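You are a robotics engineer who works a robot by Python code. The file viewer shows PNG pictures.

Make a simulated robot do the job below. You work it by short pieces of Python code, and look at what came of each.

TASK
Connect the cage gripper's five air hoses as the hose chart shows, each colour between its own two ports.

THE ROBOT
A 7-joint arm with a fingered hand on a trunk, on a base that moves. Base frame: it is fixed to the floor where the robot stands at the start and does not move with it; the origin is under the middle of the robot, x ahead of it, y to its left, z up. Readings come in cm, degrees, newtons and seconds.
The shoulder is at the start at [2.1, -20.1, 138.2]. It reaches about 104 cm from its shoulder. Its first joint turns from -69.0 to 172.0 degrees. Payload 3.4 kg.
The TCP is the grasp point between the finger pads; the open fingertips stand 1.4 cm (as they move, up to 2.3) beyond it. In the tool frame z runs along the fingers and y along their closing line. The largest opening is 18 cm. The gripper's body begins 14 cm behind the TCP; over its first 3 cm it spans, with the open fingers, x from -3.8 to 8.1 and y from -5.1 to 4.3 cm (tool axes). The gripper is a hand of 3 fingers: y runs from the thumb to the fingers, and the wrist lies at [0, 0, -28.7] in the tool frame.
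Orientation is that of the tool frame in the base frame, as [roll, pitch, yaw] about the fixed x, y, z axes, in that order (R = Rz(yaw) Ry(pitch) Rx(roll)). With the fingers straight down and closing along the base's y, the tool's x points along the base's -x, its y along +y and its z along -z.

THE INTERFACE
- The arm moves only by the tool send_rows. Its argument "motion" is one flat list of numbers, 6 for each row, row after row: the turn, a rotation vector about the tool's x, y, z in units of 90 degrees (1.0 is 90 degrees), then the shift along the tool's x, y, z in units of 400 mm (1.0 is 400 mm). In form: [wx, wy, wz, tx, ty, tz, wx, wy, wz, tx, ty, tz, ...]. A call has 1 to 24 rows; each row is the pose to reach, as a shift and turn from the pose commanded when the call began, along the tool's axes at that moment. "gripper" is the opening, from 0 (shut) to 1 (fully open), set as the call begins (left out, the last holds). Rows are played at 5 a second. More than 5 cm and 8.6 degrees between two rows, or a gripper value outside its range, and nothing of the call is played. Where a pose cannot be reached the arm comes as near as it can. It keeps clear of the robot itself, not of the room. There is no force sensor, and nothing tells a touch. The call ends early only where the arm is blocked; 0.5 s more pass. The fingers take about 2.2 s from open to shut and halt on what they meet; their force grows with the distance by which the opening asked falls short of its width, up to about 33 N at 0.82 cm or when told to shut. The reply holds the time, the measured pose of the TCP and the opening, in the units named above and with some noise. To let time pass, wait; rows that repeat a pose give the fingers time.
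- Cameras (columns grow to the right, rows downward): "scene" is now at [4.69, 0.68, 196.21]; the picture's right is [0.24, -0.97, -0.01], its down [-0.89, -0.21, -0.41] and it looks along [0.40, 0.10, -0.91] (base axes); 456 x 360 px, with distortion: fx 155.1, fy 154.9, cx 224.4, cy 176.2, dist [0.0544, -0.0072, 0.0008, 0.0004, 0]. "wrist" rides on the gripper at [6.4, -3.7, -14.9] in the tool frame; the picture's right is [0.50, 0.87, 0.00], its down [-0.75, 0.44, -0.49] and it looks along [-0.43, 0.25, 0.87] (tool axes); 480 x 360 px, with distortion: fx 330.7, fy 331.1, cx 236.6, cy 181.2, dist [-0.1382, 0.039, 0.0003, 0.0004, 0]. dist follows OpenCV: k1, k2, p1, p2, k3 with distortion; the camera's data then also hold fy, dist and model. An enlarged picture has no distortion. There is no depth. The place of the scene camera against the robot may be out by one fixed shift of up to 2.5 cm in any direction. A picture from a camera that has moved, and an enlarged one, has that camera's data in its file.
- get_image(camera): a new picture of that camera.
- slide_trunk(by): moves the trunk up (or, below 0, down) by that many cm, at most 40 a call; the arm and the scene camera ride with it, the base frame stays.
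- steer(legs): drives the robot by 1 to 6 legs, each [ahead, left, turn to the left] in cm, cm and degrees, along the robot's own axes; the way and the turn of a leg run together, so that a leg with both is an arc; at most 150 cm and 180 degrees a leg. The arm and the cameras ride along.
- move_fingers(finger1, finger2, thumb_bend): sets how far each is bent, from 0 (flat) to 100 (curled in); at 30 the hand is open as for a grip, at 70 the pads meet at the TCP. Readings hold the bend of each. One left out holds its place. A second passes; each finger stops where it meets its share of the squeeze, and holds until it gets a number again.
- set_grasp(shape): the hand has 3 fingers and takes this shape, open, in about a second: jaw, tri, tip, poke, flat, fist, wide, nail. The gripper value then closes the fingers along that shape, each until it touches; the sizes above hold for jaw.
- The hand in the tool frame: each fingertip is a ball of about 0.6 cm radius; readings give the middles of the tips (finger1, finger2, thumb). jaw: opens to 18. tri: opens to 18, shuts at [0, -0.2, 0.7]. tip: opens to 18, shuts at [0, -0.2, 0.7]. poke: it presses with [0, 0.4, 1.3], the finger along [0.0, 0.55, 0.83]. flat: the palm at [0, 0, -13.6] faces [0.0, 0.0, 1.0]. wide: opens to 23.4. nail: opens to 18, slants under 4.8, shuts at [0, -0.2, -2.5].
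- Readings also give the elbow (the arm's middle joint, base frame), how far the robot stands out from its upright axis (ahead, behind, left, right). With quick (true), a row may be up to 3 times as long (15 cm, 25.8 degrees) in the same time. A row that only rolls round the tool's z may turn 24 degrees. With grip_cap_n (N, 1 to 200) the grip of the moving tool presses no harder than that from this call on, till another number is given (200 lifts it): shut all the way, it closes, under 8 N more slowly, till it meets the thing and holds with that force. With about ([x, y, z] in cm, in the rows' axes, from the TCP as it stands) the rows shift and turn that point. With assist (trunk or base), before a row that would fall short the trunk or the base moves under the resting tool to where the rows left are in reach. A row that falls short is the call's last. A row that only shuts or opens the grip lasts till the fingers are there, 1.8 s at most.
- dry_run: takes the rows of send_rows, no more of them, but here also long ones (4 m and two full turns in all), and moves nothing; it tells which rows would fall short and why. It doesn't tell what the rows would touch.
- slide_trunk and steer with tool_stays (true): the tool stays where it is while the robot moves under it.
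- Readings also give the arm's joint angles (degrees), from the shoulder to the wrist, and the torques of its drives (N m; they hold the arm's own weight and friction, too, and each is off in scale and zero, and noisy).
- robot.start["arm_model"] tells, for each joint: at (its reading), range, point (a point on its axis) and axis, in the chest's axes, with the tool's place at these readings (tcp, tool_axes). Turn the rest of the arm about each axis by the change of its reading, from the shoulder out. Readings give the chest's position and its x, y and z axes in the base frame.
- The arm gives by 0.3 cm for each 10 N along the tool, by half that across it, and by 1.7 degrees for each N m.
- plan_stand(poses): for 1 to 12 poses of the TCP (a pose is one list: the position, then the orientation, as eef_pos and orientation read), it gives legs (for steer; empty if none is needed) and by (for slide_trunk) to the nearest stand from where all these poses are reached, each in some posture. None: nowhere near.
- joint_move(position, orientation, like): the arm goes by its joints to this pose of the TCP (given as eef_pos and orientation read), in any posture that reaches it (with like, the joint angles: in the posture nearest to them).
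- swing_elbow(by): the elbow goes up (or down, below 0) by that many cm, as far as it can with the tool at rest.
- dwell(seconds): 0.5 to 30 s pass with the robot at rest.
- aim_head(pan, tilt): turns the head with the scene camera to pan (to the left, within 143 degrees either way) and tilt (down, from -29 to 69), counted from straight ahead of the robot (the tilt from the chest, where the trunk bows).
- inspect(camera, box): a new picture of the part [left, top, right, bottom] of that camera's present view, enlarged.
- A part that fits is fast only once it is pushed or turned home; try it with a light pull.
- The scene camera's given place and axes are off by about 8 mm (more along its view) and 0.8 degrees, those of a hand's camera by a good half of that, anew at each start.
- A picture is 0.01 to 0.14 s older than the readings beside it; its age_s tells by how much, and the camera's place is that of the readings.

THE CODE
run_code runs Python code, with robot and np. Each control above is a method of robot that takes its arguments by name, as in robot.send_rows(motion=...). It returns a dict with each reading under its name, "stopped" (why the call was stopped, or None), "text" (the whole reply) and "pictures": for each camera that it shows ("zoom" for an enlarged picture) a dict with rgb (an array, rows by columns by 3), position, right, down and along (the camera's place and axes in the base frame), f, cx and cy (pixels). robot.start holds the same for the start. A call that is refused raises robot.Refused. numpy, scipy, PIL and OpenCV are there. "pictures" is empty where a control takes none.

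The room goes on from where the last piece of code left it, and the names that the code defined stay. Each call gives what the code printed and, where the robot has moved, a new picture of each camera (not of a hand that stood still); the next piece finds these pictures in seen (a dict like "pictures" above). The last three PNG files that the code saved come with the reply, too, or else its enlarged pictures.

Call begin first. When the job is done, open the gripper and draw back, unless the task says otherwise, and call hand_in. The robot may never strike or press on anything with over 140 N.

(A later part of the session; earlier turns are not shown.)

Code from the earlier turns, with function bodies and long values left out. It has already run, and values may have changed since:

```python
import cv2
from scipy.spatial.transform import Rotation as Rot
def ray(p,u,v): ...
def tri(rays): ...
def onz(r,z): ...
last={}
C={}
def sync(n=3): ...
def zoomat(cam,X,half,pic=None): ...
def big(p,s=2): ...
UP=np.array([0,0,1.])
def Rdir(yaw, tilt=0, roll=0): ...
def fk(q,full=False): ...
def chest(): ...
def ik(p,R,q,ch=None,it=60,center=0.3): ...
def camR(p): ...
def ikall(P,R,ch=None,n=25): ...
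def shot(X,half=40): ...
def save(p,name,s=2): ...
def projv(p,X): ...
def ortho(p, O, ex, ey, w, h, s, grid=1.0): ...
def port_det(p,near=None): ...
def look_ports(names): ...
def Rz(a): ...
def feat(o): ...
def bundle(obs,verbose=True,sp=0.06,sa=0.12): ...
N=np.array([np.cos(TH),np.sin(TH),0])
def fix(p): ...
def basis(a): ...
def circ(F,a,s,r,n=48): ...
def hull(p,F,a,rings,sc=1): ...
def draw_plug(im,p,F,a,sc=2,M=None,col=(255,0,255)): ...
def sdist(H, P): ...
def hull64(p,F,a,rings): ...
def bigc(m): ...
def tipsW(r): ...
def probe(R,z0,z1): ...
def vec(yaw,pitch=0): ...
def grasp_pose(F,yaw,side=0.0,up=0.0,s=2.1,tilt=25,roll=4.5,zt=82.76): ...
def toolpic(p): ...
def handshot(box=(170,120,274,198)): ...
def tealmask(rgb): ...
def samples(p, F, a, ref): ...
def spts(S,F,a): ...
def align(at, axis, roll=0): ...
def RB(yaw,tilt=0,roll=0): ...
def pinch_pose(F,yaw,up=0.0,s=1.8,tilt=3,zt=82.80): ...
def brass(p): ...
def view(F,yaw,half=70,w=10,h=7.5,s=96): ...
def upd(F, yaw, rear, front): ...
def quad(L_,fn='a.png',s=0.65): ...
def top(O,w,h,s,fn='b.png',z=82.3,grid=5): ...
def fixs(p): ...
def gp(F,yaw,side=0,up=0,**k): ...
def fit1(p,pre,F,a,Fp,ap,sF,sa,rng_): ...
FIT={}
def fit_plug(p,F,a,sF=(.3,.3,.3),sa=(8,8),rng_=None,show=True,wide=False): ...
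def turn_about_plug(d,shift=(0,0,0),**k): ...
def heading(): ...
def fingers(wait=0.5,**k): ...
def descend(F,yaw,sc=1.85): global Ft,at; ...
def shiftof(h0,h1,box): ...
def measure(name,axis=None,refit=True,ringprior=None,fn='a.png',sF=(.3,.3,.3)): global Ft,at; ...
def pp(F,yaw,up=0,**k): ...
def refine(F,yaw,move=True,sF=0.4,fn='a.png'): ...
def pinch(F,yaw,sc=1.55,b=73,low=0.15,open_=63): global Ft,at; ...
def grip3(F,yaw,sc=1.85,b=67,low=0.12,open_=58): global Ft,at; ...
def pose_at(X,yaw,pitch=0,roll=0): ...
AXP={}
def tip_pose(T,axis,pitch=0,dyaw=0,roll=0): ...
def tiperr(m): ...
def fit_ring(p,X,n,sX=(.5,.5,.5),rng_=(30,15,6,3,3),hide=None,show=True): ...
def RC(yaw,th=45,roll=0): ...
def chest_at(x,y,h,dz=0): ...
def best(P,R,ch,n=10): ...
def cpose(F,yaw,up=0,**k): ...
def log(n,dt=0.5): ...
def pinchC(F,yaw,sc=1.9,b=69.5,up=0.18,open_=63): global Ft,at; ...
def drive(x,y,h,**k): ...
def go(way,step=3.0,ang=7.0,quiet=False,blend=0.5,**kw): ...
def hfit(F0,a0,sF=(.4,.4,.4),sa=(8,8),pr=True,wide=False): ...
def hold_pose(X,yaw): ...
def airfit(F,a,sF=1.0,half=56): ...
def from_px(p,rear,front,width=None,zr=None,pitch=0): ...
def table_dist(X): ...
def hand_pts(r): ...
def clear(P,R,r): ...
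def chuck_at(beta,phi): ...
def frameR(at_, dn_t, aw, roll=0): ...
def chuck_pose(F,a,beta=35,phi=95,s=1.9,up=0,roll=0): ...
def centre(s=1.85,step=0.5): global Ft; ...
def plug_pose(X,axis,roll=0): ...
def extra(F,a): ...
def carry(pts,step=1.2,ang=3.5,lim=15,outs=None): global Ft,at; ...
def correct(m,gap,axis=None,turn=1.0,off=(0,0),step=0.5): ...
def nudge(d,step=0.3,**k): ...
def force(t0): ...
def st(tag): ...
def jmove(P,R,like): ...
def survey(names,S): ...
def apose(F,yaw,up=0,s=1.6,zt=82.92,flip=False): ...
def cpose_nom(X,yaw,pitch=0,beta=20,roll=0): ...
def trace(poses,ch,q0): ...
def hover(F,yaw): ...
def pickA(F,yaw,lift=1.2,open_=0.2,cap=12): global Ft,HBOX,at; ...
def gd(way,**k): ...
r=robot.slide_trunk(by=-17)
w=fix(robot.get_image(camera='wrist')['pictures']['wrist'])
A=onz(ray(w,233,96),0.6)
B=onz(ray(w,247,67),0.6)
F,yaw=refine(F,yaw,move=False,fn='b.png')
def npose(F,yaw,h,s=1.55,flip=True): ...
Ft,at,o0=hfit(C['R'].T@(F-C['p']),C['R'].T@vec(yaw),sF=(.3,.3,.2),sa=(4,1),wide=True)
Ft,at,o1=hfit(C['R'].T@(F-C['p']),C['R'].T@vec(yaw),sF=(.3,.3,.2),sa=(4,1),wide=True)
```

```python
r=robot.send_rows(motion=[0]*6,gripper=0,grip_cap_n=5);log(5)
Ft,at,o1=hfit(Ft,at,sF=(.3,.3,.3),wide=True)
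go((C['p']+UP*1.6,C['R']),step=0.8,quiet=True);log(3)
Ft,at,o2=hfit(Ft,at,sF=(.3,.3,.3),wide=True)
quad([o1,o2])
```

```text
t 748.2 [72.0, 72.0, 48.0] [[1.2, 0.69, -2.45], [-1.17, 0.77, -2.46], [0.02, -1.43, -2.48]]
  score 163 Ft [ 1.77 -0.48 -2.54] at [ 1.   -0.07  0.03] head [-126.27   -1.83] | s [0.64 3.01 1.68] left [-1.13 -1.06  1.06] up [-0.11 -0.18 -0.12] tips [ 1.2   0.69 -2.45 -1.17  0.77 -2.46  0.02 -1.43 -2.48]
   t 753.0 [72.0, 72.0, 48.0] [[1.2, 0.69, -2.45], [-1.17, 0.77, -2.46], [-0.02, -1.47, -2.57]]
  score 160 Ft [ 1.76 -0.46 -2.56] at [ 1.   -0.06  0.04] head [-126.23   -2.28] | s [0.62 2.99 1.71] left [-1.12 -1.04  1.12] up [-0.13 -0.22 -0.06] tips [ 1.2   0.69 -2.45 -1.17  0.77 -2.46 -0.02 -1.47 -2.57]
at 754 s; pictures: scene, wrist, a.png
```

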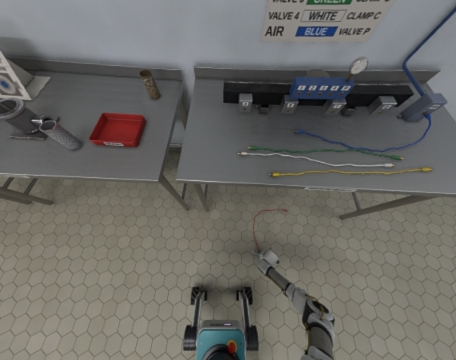

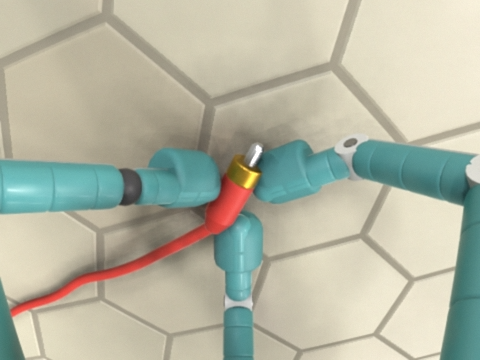

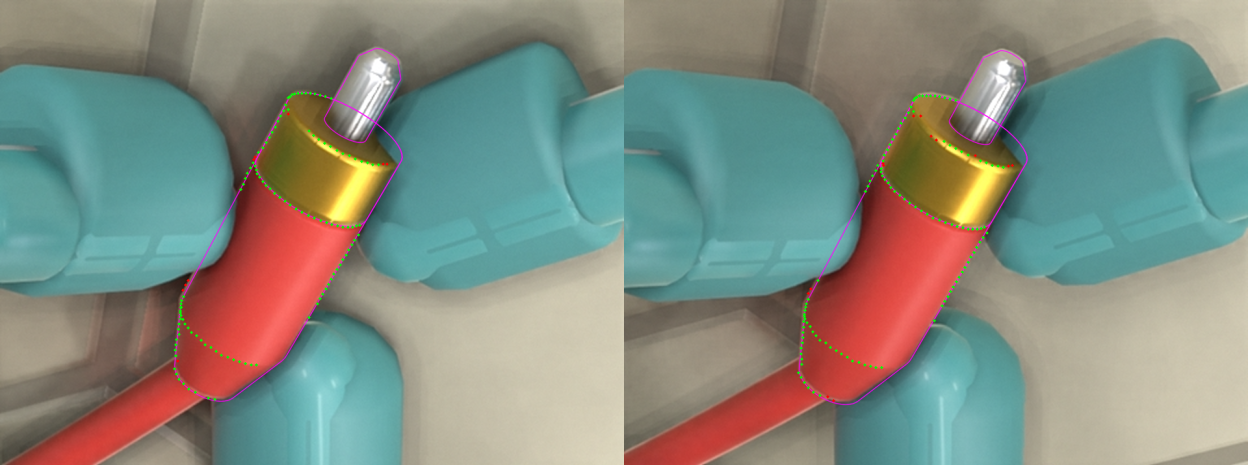

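```python
r=robot.send_rows(motion=[0]*6,gripper=0,grip_cap_n=10);log(3)
Ft,at,o1=hfit(Ft,at,sF=(.3,.3,.3),wide=True);outs=[o1]
for d in([0.5,0.5,4],[2,2,8],[3,2,10]):
    gd((C['p']+d,C['R']),step=0.8,quiet=True);log(2)
    Ft,at,o2=hfit(Ft,at,sF=(.3,.3,.3),wide=True);outs.append(o2)
    if FIT['score']<60: break
quad(outs)
```

```text
t 755.2 [72.0, 72.0, 48.0] [[1.12, 0.77, -2.67], [-1.14, 0.67, -2.59], [-0.02, -1.47, -2.57]]
   t 755.7 [72.0, 72.0, 48.0] [[1.09, 0.63, -2.55], [-1.25, 0.71, -2.61], [-0.02, -1.47, -2.57]]
  score 152 Ft [ 1.77 -0.46 -2.57] at [ 1.   -0.06  0.04] head [-126.46   -2.17] | s [0.75 3.09 1.73] left [-1.05 -0.99  1.11] up [-0.04 -0.07 -0.06] tips [ 1.09  0.63 -2.55 -1.25  0.71 -2.61 -0.02 -1.47 -2.57]
   t 758.5 [72.0, 72.0, 48.0] [[1.09, 0.63, -2.55], [-1.25, 0.71, -2.61], [-0.02, -1.47, -2.57]]
  score 151 Ft [ 1.78 -0.47 -2.58] at [ 1.   -0.06  0.03] head [-126.63   -1.96] | s [0.75 3.09 1.74] left [-1.06 -1.    1.1 ] up [-0.05 -0.07 -0.07] tips [ 1.09  0.63 -2.55 -1.25  0.71 -2.61 -0.02 -1.47 -2.57]
   t 762.1 [72.0, 72.0, 48.0] [[1.17, 0.61, -2.45], [-1.1, 0.69, -2.62], [-0.02, -1.47, -2.57]]
  score 146 Ft [ 1.79 -0.51 -2.55] at [ 1.   -0.08  0.05] head [-125.6    -2.53] | s [0.7  2.97 1.73] left [-1.07 -0.98  1.1 ] up [-0.13 -0.06 -0.06] tips [ 1.17  0.61 -2.45 -1.1   0.69 -2.62 -0.02 -1.47 -2.57]
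   t 766.7 [72.0, 72.0, 48.0] [[1.23, 0.71, -2.59], [-1.1, 0.67, -2.5], [-0.02, -1.47, -2.57]]
  score 139 Ft [ 1.79 -0.49 -2.62] at [ 1.   -0.06  0.01] head [-126.27   -0.22] | s [0.64 2.96 1.75] left [-1.17 -0.98  1.09] up [-0.03 -0.14 -0.07] tips [ 1.23  0.71 -2.59 -1.1   0.67 -2.5  -0.02 -1.47 -2.57]
at 767 s; pictures: scene, wrist, a.png
```

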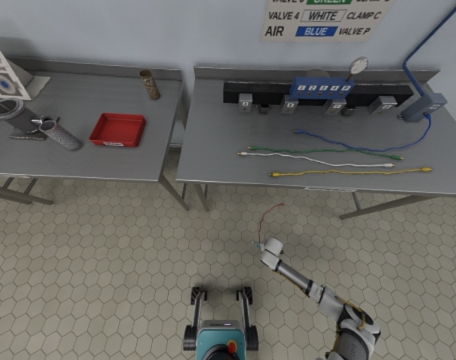

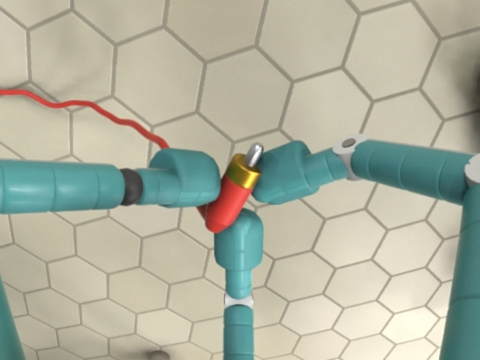

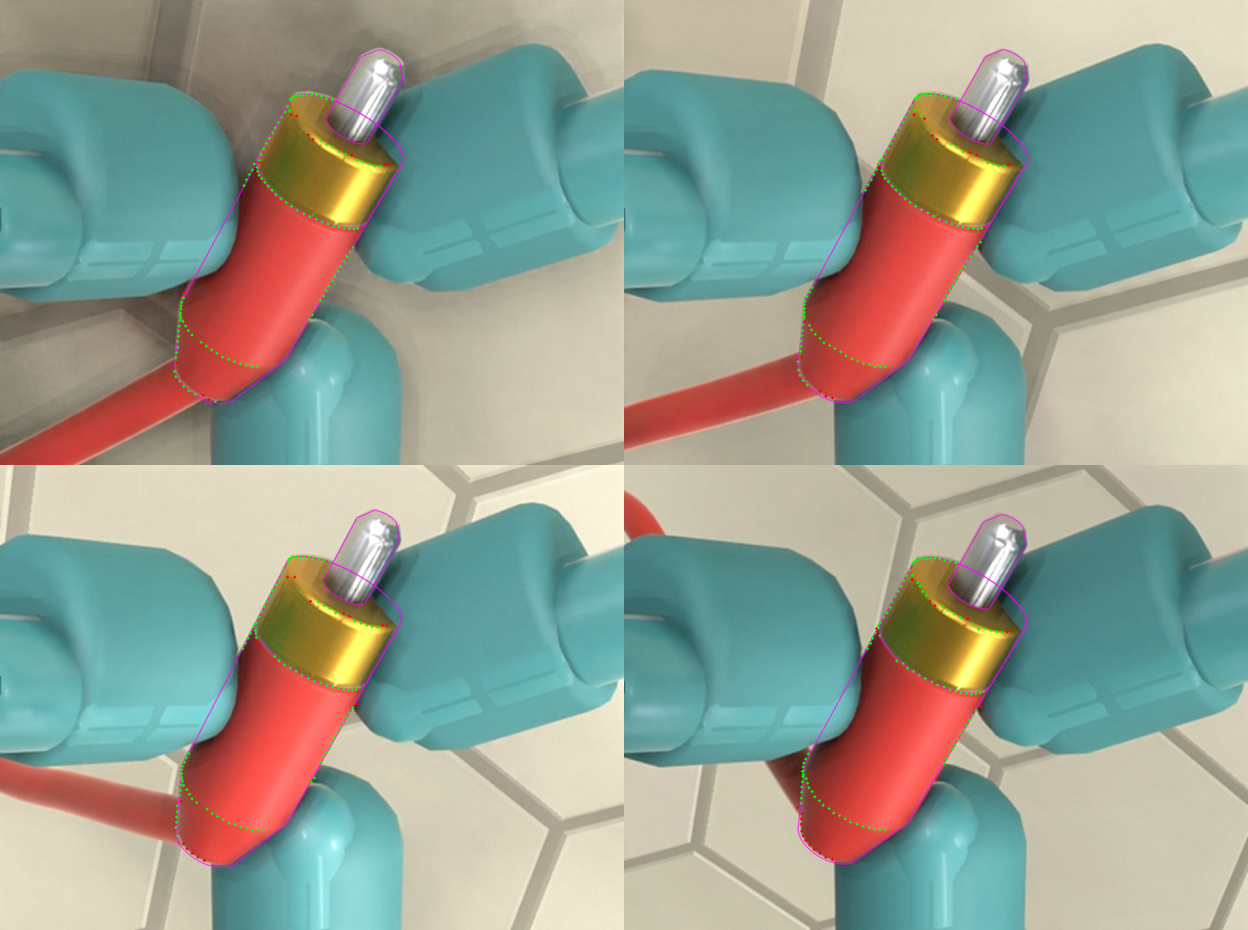

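```python
outs=[]
gd((np.array([18,29,35.]),C['R']),step=1.2,quiet=True)
for by in(18,18):
    r=robot.slide_trunk(by=by);last.update(r);print(r['stopped'],r['eef_pos'],r['joint angles'],r['chest position']);sync(1);log(2)
    Ft,at,o2=hfit(Ft,at,sF=(.3,.3,.3),wide=True);outs.append(o2)
    if FIT['score']<60: break
quad(outs)
```

```text
None [17.99, 28.98, 52.94] [44.7, 51.8, -60.4, 105.7, 54.1, -82.0, -81.7] [-34.67, 48.78, 109.87]
   t 775.0 [72.0, 72.0, 48.0] [[1.23, 0.6, -2.48], [-1.1, 0.67, -2.5], [-0.02, -1.47, -2.57]]
  score 155 Ft [ 1.83 -0.53 -2.61] at [ 1.   -0.08  0.02] head [-125.89   -1.24] | s [0.68 3.   1.77] left [-1.08 -0.97  1.08] up [-0.16 -0.19 -0.08] tips [ 1.23  0.6  -2.48 -1.1   0.67 -2.5  -0.02 -1.47 -2.57]
None [17.97, 29.06, 70.92] [39.6, 45.8, -60.3, 95.2, 55.1, -82.7, -86.9] [-39.65, 47.93, 127.84]
   t 780.7 [72.0, 72.0, 48.0] [[1.12, 0.58, -2.59], [-1.1, 0.67, -2.5], [-0.02, -1.47, -2.57]]
  score 155 Ft [ 1.79 -0.51 -2.58] at [ 1.   -0.08  0.02] head [-125.97   -0.8 ] | s [0.75 2.97 1.73] left [-1.04 -0.96  1.09] up [-0.   -0.13 -0.04] tips [ 1.12  0.58 -2.59 -1.1   0.67 -2.5  -0.02 -1.47 -2.57]
at 782 s; pictures: scene, wrist, a.png
```

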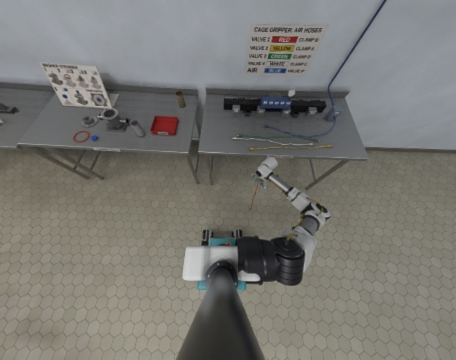

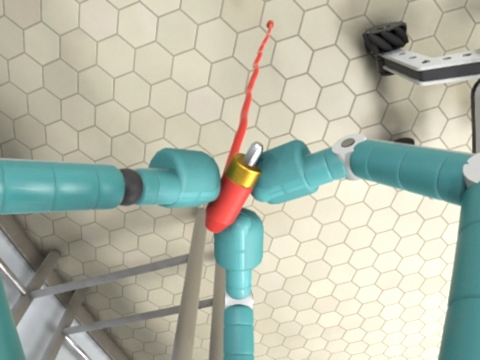

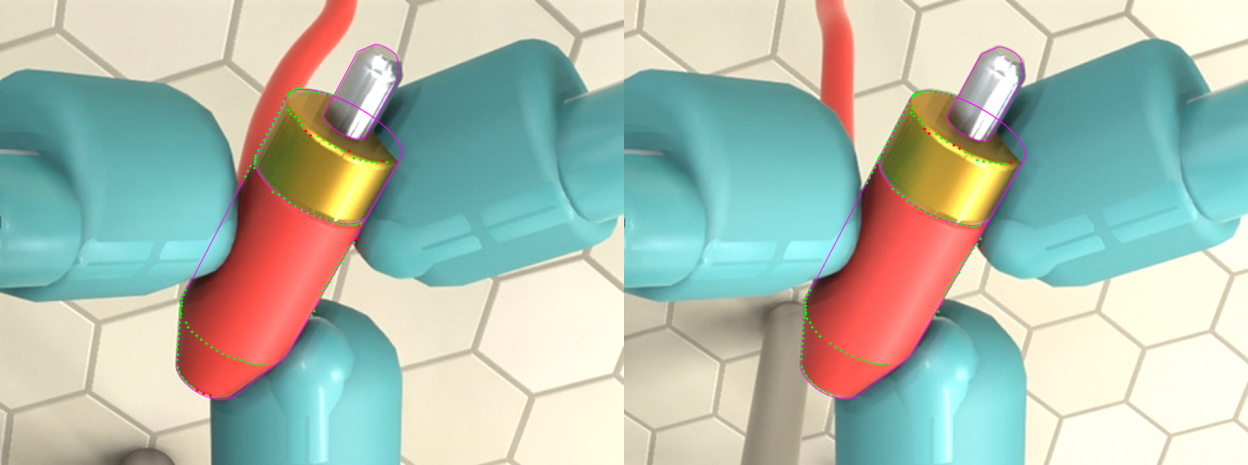

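```python
r=robot.dwell(seconds=0.5);last.update(r)
way=[(np.array([14,29,85.]),Rdir(150+180,0)),(np.array([14,29,90.]),Rdir(80+180,0)),(np.array([14,29,90.]),Rdir(20+180,0))]
print(trace([(C['p'],C['R'])]+way,chest(),last['joint angles']))
gd(way,step=1.5,ang=6)
Ft,at,o1=hfit(Ft,at,sF=(.3,.3,.3),wide=True)
drive(-42,93,10);log(4)
Ft,at,o2=hfit(Ft,at,sF=(.3,.3,.3),wide=True)
quad([o1,o2])
```

```text
(25, [[46, 48, -70, 95, 60, -78, -85], [66, 61, -81, 116, 73, -83, 5], [76, 63, -86, 119, 79, -84, 76], [75, 63, -85, 119, 79, -85, 136]])
would fall short: row 9, 10 (row 9: joint 7 at its end (1 is at the shoulder); short by 0.0 cm and 69.0 degrees; another posture of the arm reaches the last pose; with assist the robot looks for a place from which the rows are in reach)
fingertips at the last pose, as now bent (base frame): [[15.1, 28.9, 92.5], [13.1, 28.1, 92.5], [13.4, 30.5, 92.6]]
Traceback (most recent call last):
  File "code108", line 5, in <module>
    gd(way,step=1.5,ang=6)
    ~~^^^^^^^^^^^^^^^^^^^^
  File "code101", line 4, in gd
    if not t.startswith('every row'): print(t);raise RuntimeError('dry run failed')
                                               ^^^^^^^^^^^^^^^^^^^^^^^^^^^^^^^^^^^^
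RuntimeError: dry run failed
at 789 s; pictures: scene, wrist
```

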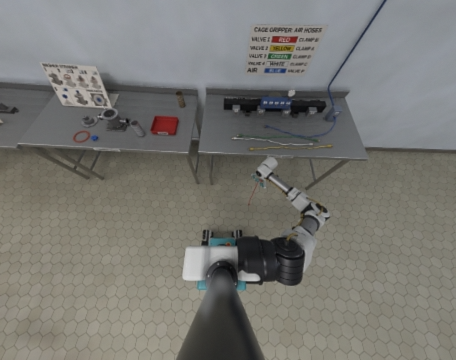

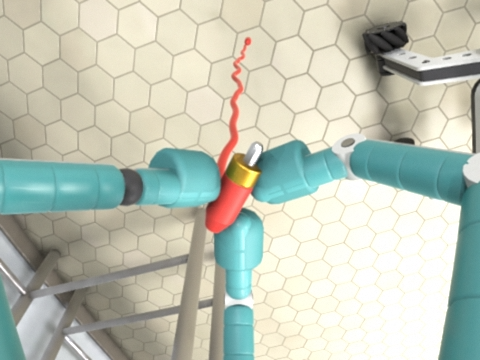

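```python
gd(way[:1],step=1.5,ang=6);gd(way[1:],step=1.5,ang=6)
Ft,at,o1=hfit(Ft,at,sF=(.3,.3,.3),wide=True)
drive(-42,93,10);log(4)
Ft,at,o2=hfit(Ft,at,sF=(.3,.3,.3),wide=True)
quad([o1,o2])
```

```text
at [14.0, 29.1, 85.03] err [0.   0.1  0.03] [0.19 0.12 0.1 ] w 1.73 q [36.8, 50.5, -44.0, 115.9, 61.0, -102.2, -1.0]
at [13.87, 28.97, 89.81] err [-0.13 -0.03 -0.19] [-0.32 -0.01  0.1 ] w 1.73 q [46.6, 55.1, -49.9, 118.9, 69.2, -102.6, 133.2]
  score 156 Ft [ 1.8  -0.53 -2.6 ] at [ 1.   -0.08  0.  ] head [24.56 -0.13] | s [0.76 2.98 1.74] left [-1.05 -0.97  1.08] up [-0.   -0.1  -0.03] tips [ 1.12  0.58 -2.59 -1.1   0.67 -2.5  -0.02 -1.47 -2.57]
base [-41.83, 92.3, 10.0] None tcp [12.37, 72.59, 90.07]
   t 811.0 [72.0, 72.0, 48.0] [[1.12, 0.58, -2.59], [-1.1, 0.67, -2.5], [-0.02, -1.47, -2.57]]
  score 154 Ft [ 1.81 -0.54 -2.63] at [ 1.   -0.08 -0.01] head [23.99  0.5 ] | s [0.78 3.   1.75] left [-1.06 -0.98  1.07] up [-0.03 -0.1  -0.05] tips [ 1.12  0.58 -2.59 -1.1   0.67 -2.5  -0.02 -1.47 -2.57]
at 813 s; pictures: scene, wrist, a.png
```

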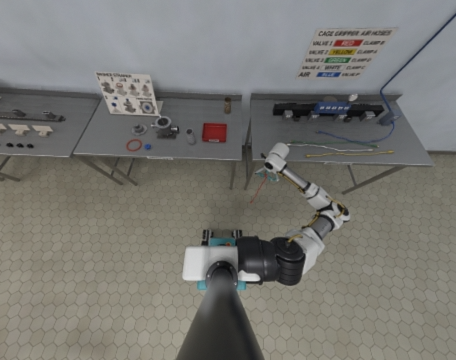

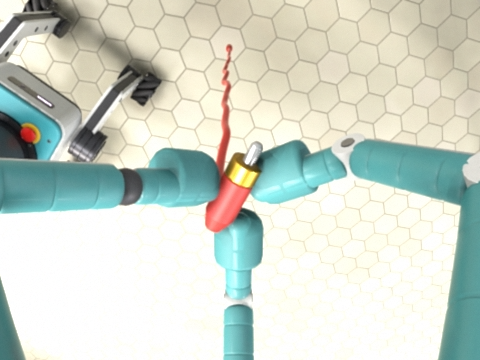

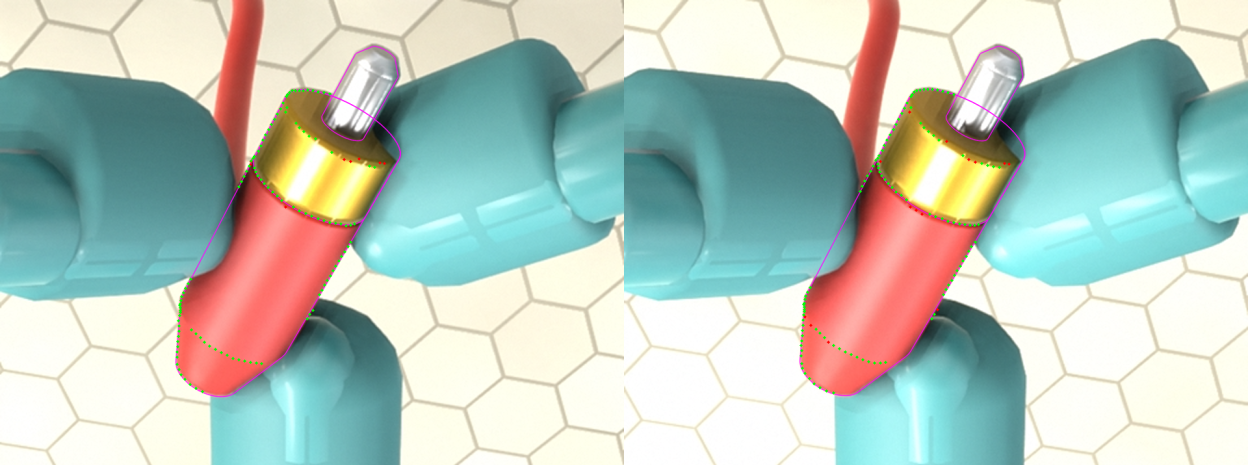

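```python
robot.dwell(seconds=3)
z=robot.inspect(camera='scene',box=[230,160,300,215])['pictures']['zoom'];save(z,'b.png',2)
w=fix(robot.inspect(camera='wrist',box=[190,20,270,80])['pictures']['zoom']);save(w,'a.png',2)
print(last['elbow'],C['p']+C['R']@Ft)
for nm,p in(('s',z),('w',w)):
    h=cv2.cvtColor(p['rgb'],cv2.COLOR_RGB2HSV);m=(h[...,0]>15)&(h[...,0]<28)&(h[...,1]>120);print(nm,np.argwhere(m).mean(0) if m.any() else None,m.sum())
```

```text
[-12.6, 46.52, 112.34] [13.87 73.46 92.6 ]
s [131.45 379.46] 1699
w None 0
at 816 s; pictures: scene, wrist, b.png, a.png
```

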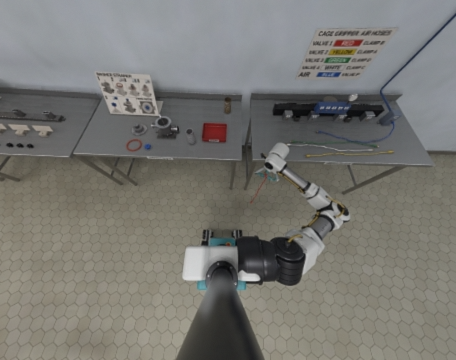

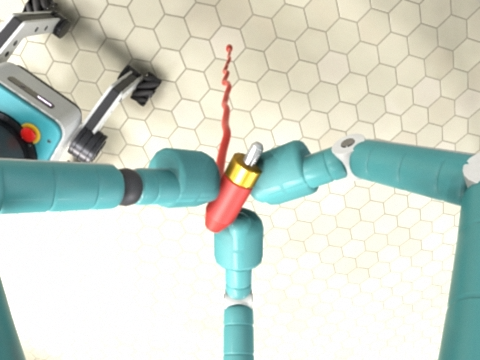

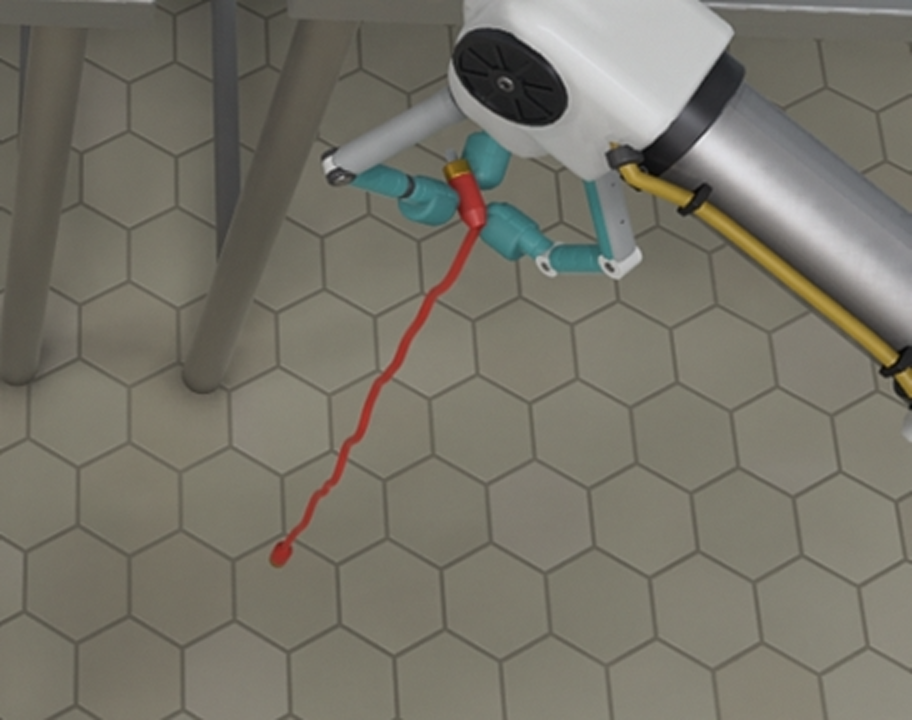

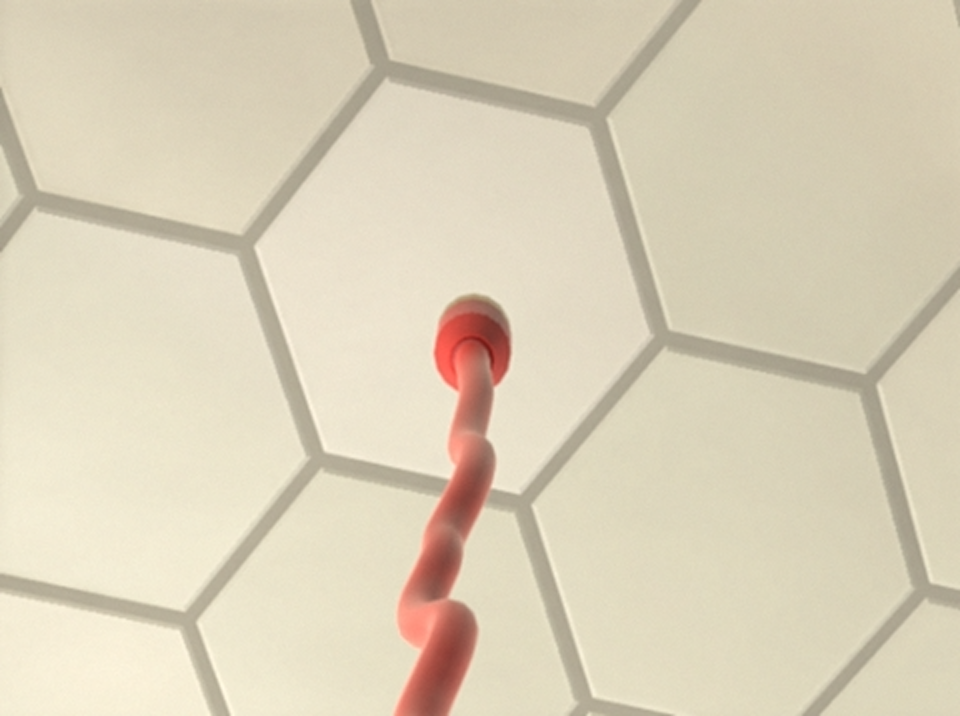

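```python
print(tri([ray(z,282/2,550/2),ray(w,472/2,345/2)]))
print('X by scene',onz(ray(z,456/2,168/2),92.6))
sync(1)
gd((np.array([22,75.3,88.]),Rdir(12+180,0)),step=1.5)
r=robot.steer(legs=[[20,0,0]]);last.update(r);print(r['robot x, y, heading'],r['stopped'],r['eef_pos']);sync(1)
Ft,at,o1=hfit(Ft,at,sF=(.3,.3,.3),wide=True)
zz=top([50,78],70,80,9)
```

```text
(array([11.04, 72.98, 32.99]), [0.802510435054398, 0.802510435054399])
X by scene [14.57 74.27 92.6 ]
at [21.97, 75.42, 87.92] err [-0.03  0.12 -0.08] [-0.39 -0.08  0.2 ] w 1.74 q [53.5, 42.1, -52.9, 97.3, 63.2, -102.2, 130.9]
[-22.29, 95.6, 9.9] None [41.63, 79.09, 87.86]
  score 157 Ft [ 1.8  -0.53 -2.62] at [ 1.   -0.05  0.  ] head [15.33 -0.32] | s [0.86 2.98 1.77] left [-1.1  -0.92  1.03] up [ 0.   -0.09 -0.06] tips [ 1.    0.61 -2.62 -1.13  0.54 -2.54 -0.02 -1.47 -2.57]
at 828 s; pictures: scene, wrist, b.png
```

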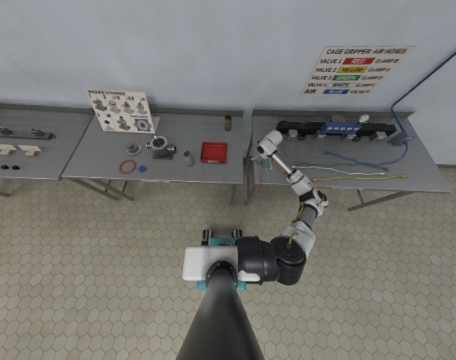

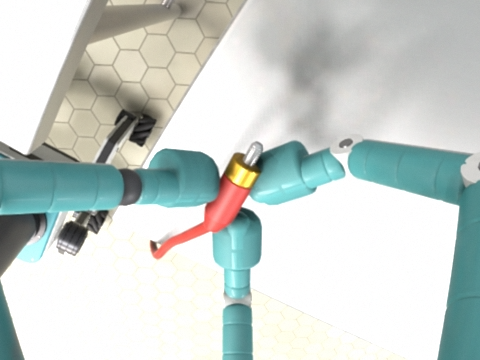

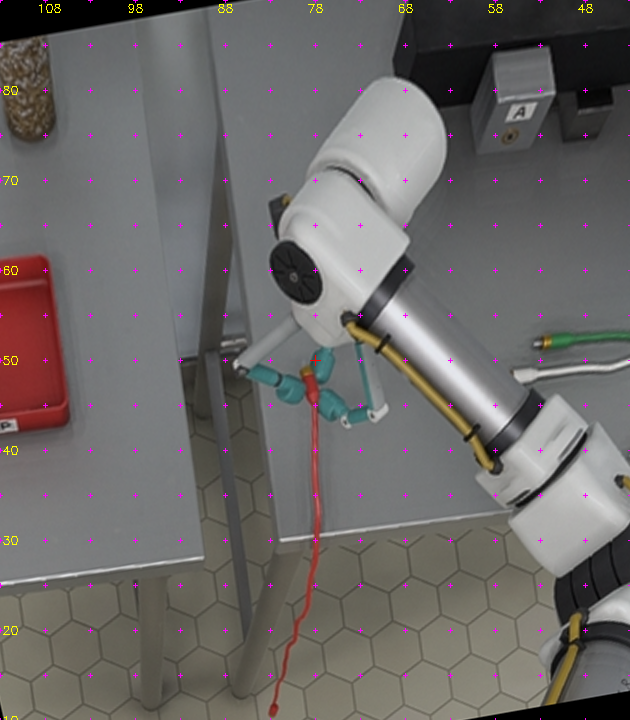

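```python
way=[(np.array([42,72,100.]),C['R'])];gd(way,step=1.2)
r=robot.steer(legs=[[18,-8,0]]);last.update(r);print(r['robot x, y, heading'],r['stopped'],r['eef_pos']);sync(1)
gd((np.array([62,75,103.]),C['R']),step=1)
Ft,at,o1=hfit(Ft,at,sF=(.3,.3,.3),wide=True)
zz=top([45,68],70,80,9)
```

```text
at [42.05, 72.07, 99.93] err [ 0.05  0.07 -0.07] [ 0.1   0.02 -0.  ] w 1.75 q [68.0, 52.7, -56.8, 99.9, 77.9, -106.5, 129.0]
[-3.23, 90.57, 10.0] None [61.04, 67.33, 99.99]
at [62.05, 75.09, 102.86] err [ 0.05  0.09 -0.14] [-0.  0.  0.] w 1.73 q [80.9, 46.1, -69.5, 97.1, 83.9, -104.1, 136.6]
  score 157 Ft [ 1.83 -0.56 -2.63] at [ 1.   -0.07 -0.  ] head [16.47  0.15] | s [0.81 2.98 1.78] left [-1.08 -1.1   1.04] up [-0.16 -0.04 -0.06] tips [ 1.09  0.57 -2.46 -1.07  0.74 -2.57 -0.02 -1.47 -2.57]
at 844 s; pictures: scene, wrist, b.png
```

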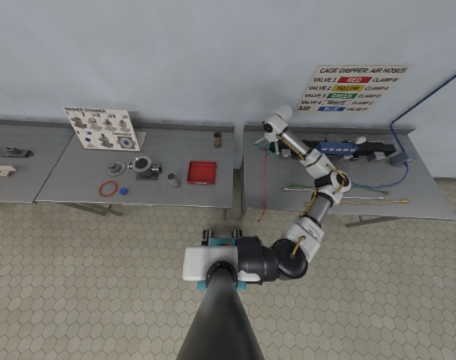

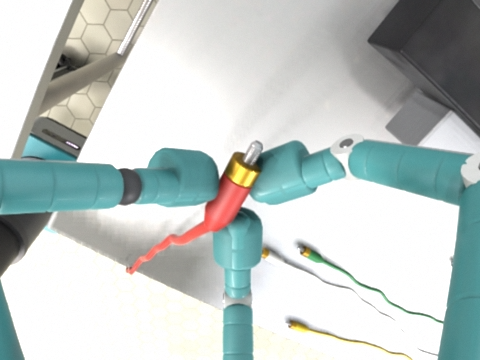

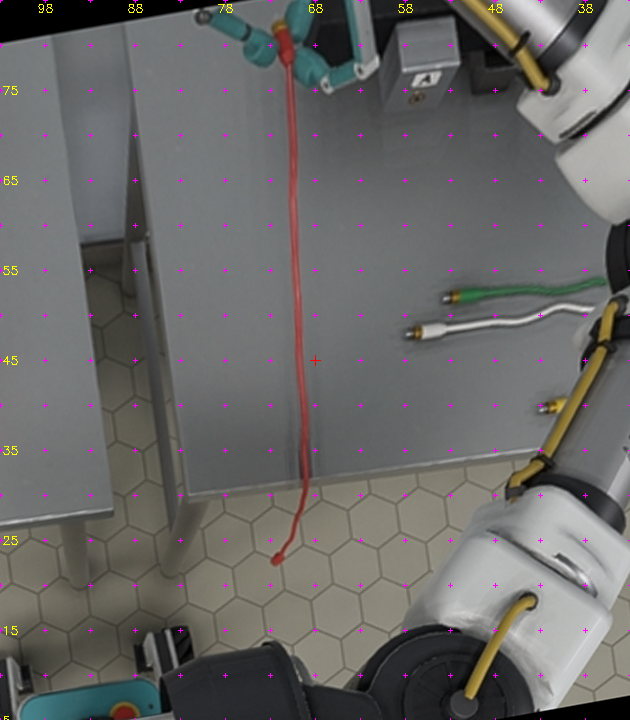

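```python
def nail_at(X,yaw,pitch=0):
    R=Rz(yaw)@Rot.from_euler('y',-pitch,degrees=True).as_matrix()@Rdir(180,0);return np.array(X,float)-R@Ft,R
gd(nail_at([68,77,100],12,15),step=1)
r=robot.slide_trunk(by=-11,tool_stays=True);last.update(r);print(r['stopped'],r['eef_pos'],r['joint angles'],r['elbow']);sync(1)
gd([nail_at([76,78.3,92],12,25),nail_at([81,79,87],12,25)],step=1)
Ft,at,o1=hfit(Ft,at,sF=(.3,.3,.3),wide=True);print(last['elbow'])
zz=top([55,68],70,80,9)
```

```text
at [67.07, 76.27, 96.94] err [ 0.02  0.04 -0.05] [ 0.04 -0.2   0.1 ] w 1.73 q [72.5, 48.8, -71.1, 102.0, 67.4, -87.1, 138.0]
None [67.31, 76.36, 97.07] [84.8, 50.1, -65.4, 106.4, 75.4, -98.1, 139.8] [36.15, 49.24, 113.23]
at [80.47, 78.12, 83.73] err [-0.11 -0.22 -0.11] [ 0.05  0.21 -0.26] w 1.72 q [75.3, 40.0, -71.1, 83.4, 57.9, -74.3, 130.5]
  score 155 Ft [ 1.83 -0.54 -2.56] at [ 1.   -0.07  0.02] head [16.06 23.96] | s [0.81 2.97 1.78] left [-1.06 -1.08  1.05] up [-0.08  0.   -0.04] tips [ 1.09  0.57 -2.46 -1.07  0.74 -2.57 -0.02 -1.47 -2.57]
[38.53, 54.95, 107.07]
at 855 s; pictures: scene, wrist, b.png
```

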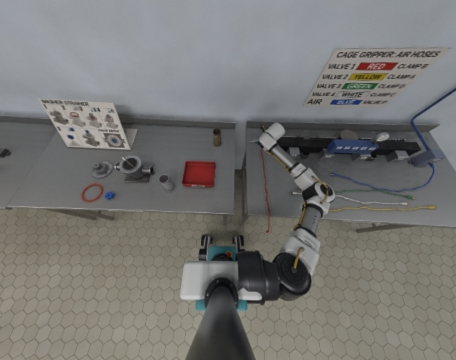

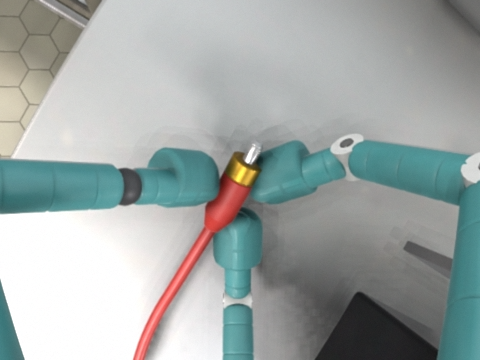

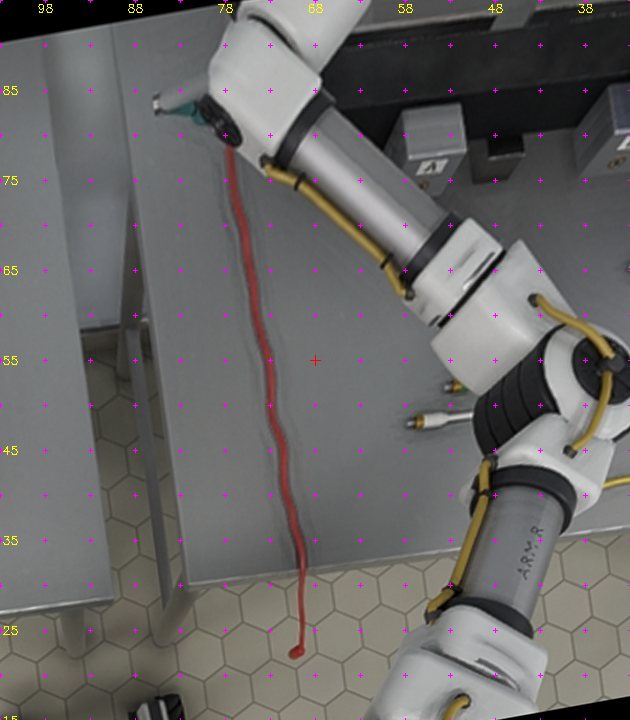

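```python
w=fix(robot.get_image(camera='wrist')['pictures']['wrist'])
for uv in[(445,2),(478,42),(85,2),(12,160),(360,293),(408,243)]: print(uv,onz(ray(w,*uv),82.15))
gd([nail_at([86,80,85.8],12,25)],step=0.5);robot.dwell(seconds=2)
z=zoomat('scene',[25,69,80],30);save(z,'a.png',2)
zz=top([35,68],40,40,16)
```

```text
(445, 2) [97.81 74.14 82.15]
(478, 42) [97.97 70.39 82.15]
(85, 2) [82.39 89.44 82.15]
(12, 160) [73.99 87.43 82.15]
(360, 293) [79.56 66.49 82.15]
(408, 243) [84.17 65.75 82.15]
at [85.44, 79.41, 82.59] err [-0.11  0.06 -0.12] [ 0.05  0.21 -0.36] w 1.78 q [77.7, 31.6, -72.3, 66.8, 59.5, -70.2, 123.2]
at 860 s; pictures: scene, wrist, a.png, b.png
```

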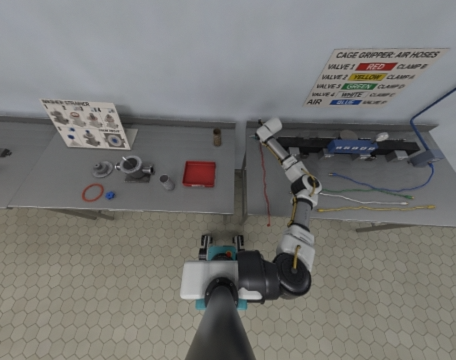

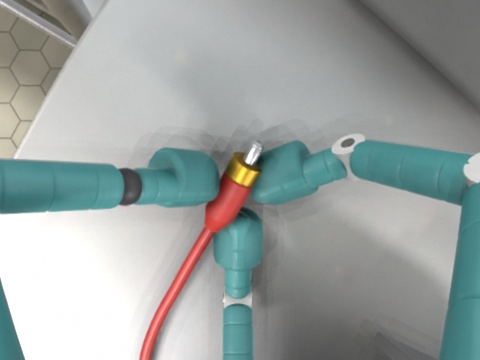

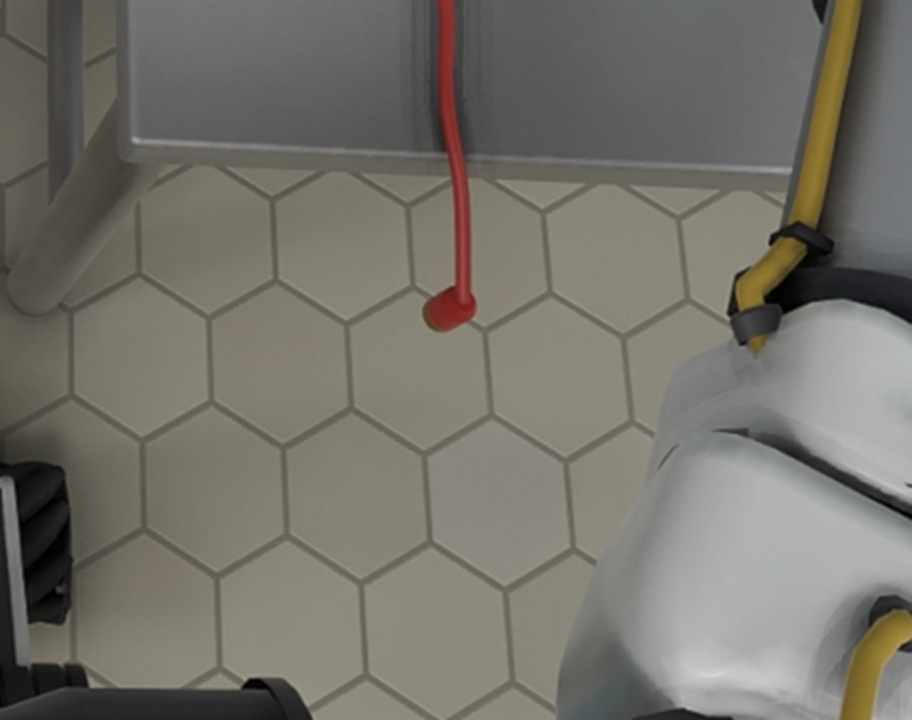

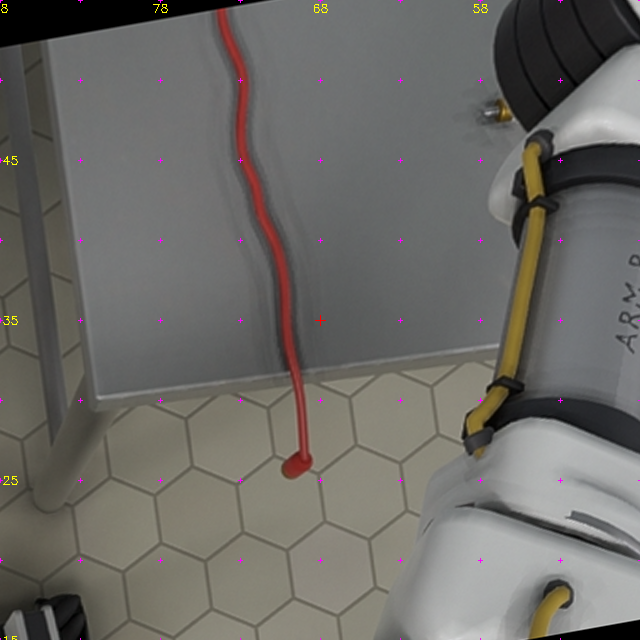

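```python
gd([nail_at([87,80.1,85.8],12,25)],step=0.5,quiet=True);robot.dwell(seconds=1)
z0=zoomat('scene',[25,69,80],30)
gd([nail_at([84.5,79.8,90],12,25)],step=0.5,quiet=True);robot.dwell(seconds=4)
z1=zoomat('scene',[25,69,80],30)
robot.dwell(seconds=8);z2=zoomat('scene',[25,69,80],30)
w=robot.get_image(camera='wrist')['pictures']['wrist']
quad([big(z0),big(z1),big(z2),big(w)])
for z in(z0,z1,z2):
    im=z['rgb'].astype(int);m=(im[...,0]-im[...,1]>50)&(im[...,1]-im[...,2]<25);m[:,:150]=0;m[:,300:]=0;P=np.argwhere(m);b=P[P[:,0]>P[:,0].max()-12].mean(0);print(b,onz(ray(z,b[1],b[0]),78))
```

```text
[143.61 225.21] [28.08 68.95 78.  ]
[157.65 225.21] [26.99 68.92 78.  ]
[157.65 225.21] [26.99 68.92 78.  ]
at 876 s; pictures: scene, wrist, a.png
```

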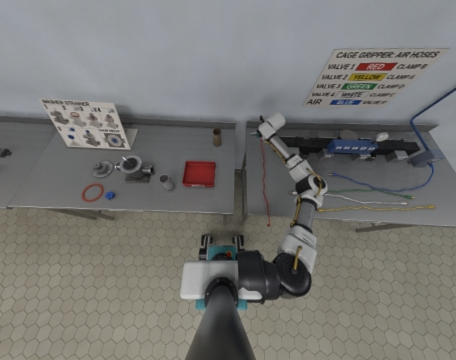

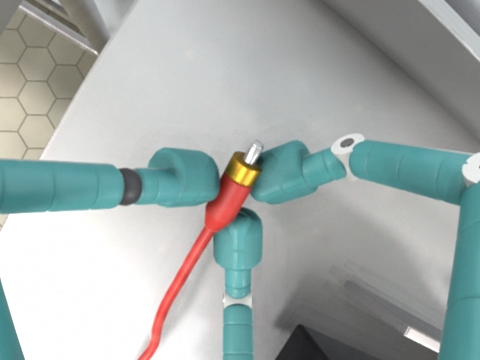

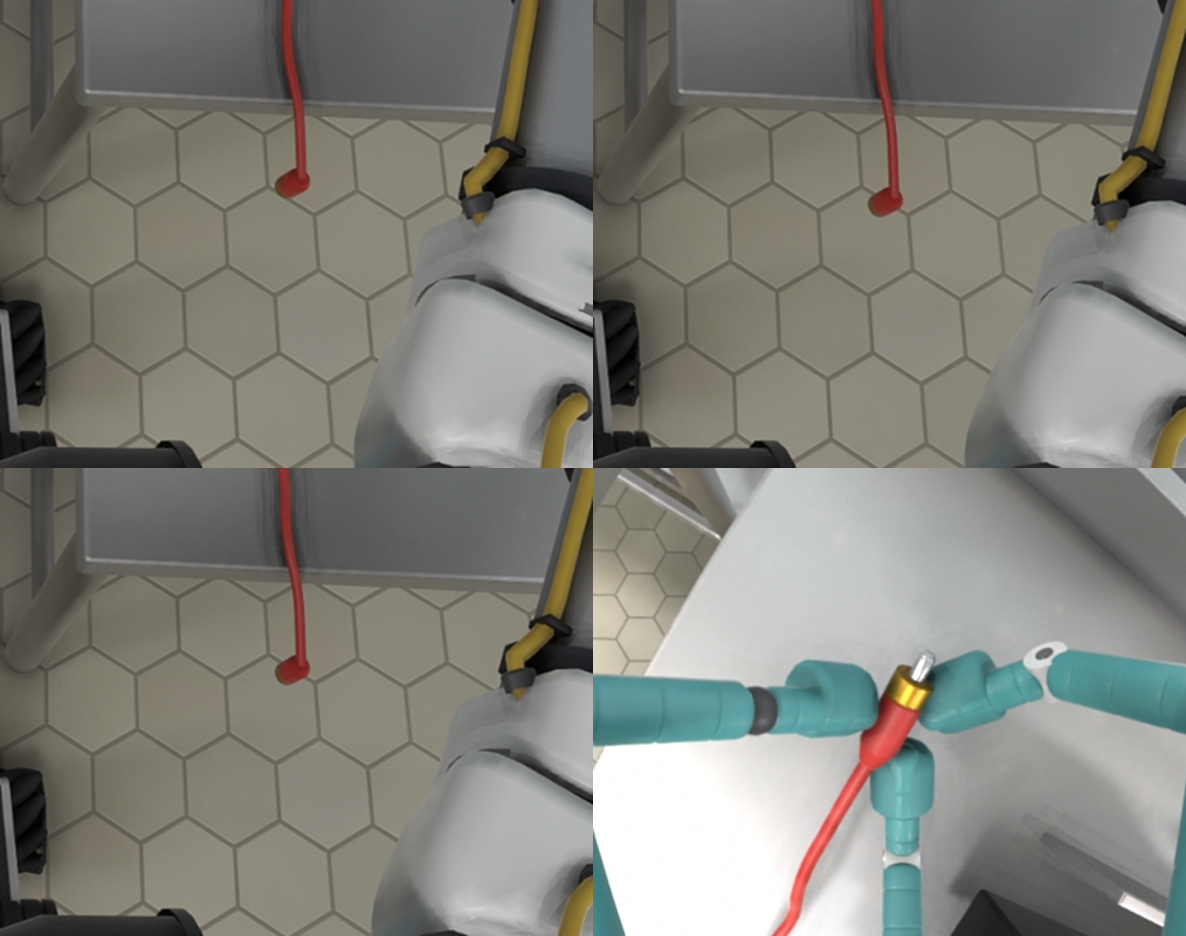

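```python
def ypos():
    z=zoomat('scene',[25,69,80],30)
    im=z['rgb'].astype(int);m=(im[...,0]-im[...,1]>50)&(im[...,1]-im[...,2]<25);m[:,:150]=0;m[:,300:]=0;P=np.argwhere(m);b=P[P[:,0]>P[:,0].max()-12].mean(0);print(b,onz(ray(z,b[1],b[0]),78));return z
gd([nail_at([86,80,92],12,25)],step=0.5,quiet=True);robot.dwell(seconds=1);z0=ypos()
gd([nail_at([82,80,92],12,25)],step=0.5,quiet=True);robot.dwell(seconds=2);z1=ypos()
gd([nail_at([79,80,92],12,25)],step=0.5,quiet=True);robot.dwell(seconds=2);z2=ypos()
w=robot.get_image(camera='wrist')['pictures']['wrist']
quad([big(z0),big(z1),big(z2),big(w)])
zz=top([55,68],70,80,9)
```

```text
[142.61 222.34] [28.12 69.22 78.  ]
[173.52 206.34] [25.55 70.29 78.  ]
[188.8  202.04] [24.36 70.55 78.  ]
at 888 s; pictures: scene, wrist, a.png, b.png
```

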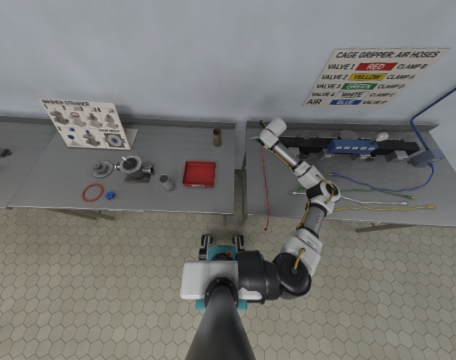

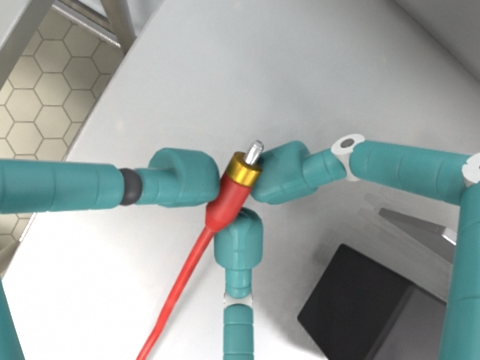

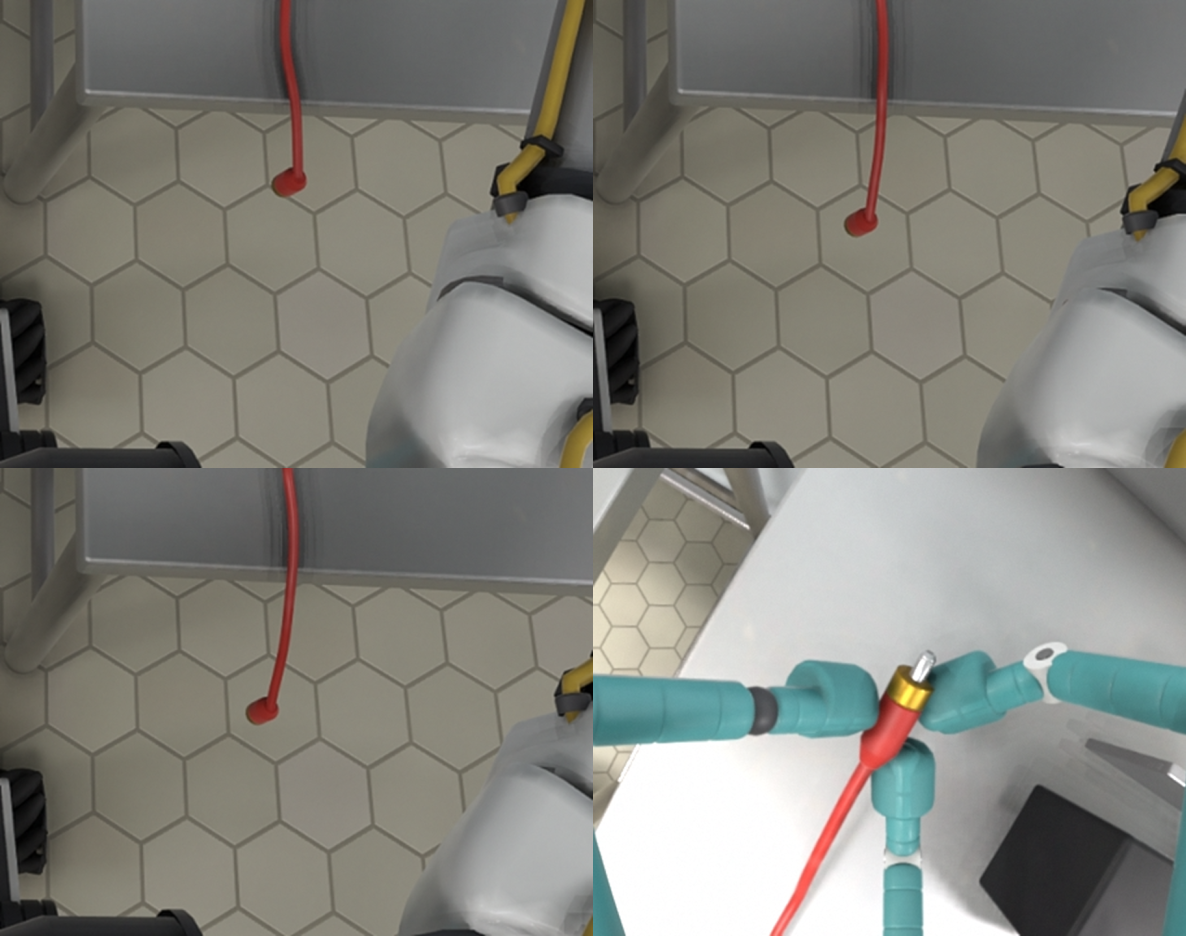

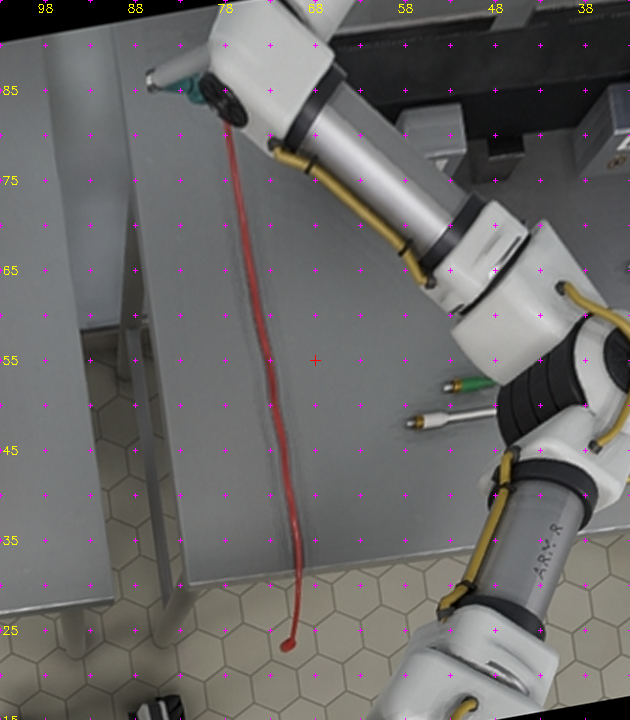

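```python
for dist in(3.5,4.5,5.5):
    for pitch in(-60,-85):
        E=np.array([31.2,69.5,80.8])-N*dist;a=vec(188,pitch);Fy=E+a*3.6
        print(dist,pitch,[round(clear(*chuck_pose(Fy,a,b,92),2.2),2) for b in(20,28,35,42)])
gd([nail_at([87,80.1,88],12,25),nail_at([86.7,80.1,85.3],12,25)],step=0.5,quiet=True);robot.dwell(seconds=1);z0=ypos()
save(z0,'a.png',2)
zz=top([55,68],70,80,9)
```

```text
3.5 -60 [np.float64(0.05), np.float64(0.58), np.float64(1.01), np.float64(1.49)]
3.5 -85 [np.float64(0.96), np.float64(1.53), np.float64(1.77), np.float64(1.84)]
4.5 -60 [np.float64(1.0), np.float64(1.58), np.float64(1.99), np.float64(2.45)]
4.5 -85 [np.float64(1.93), np.float64(2.49), np.float64(2.77), np.float64(2.84)]
5.5 -60 [np.float64(1.93), np.float64(2.54), np.float64(2.98), np.float64(3.44)]
5.5 -85 [np.float64(2.91), np.float64(3.46), np.float64(3.77), np.float64(3.84)]
[144.34 223.18] [27.99 69.12 78.  ]
at 894 s; pictures: scene, wrist, a.png, b.png
```

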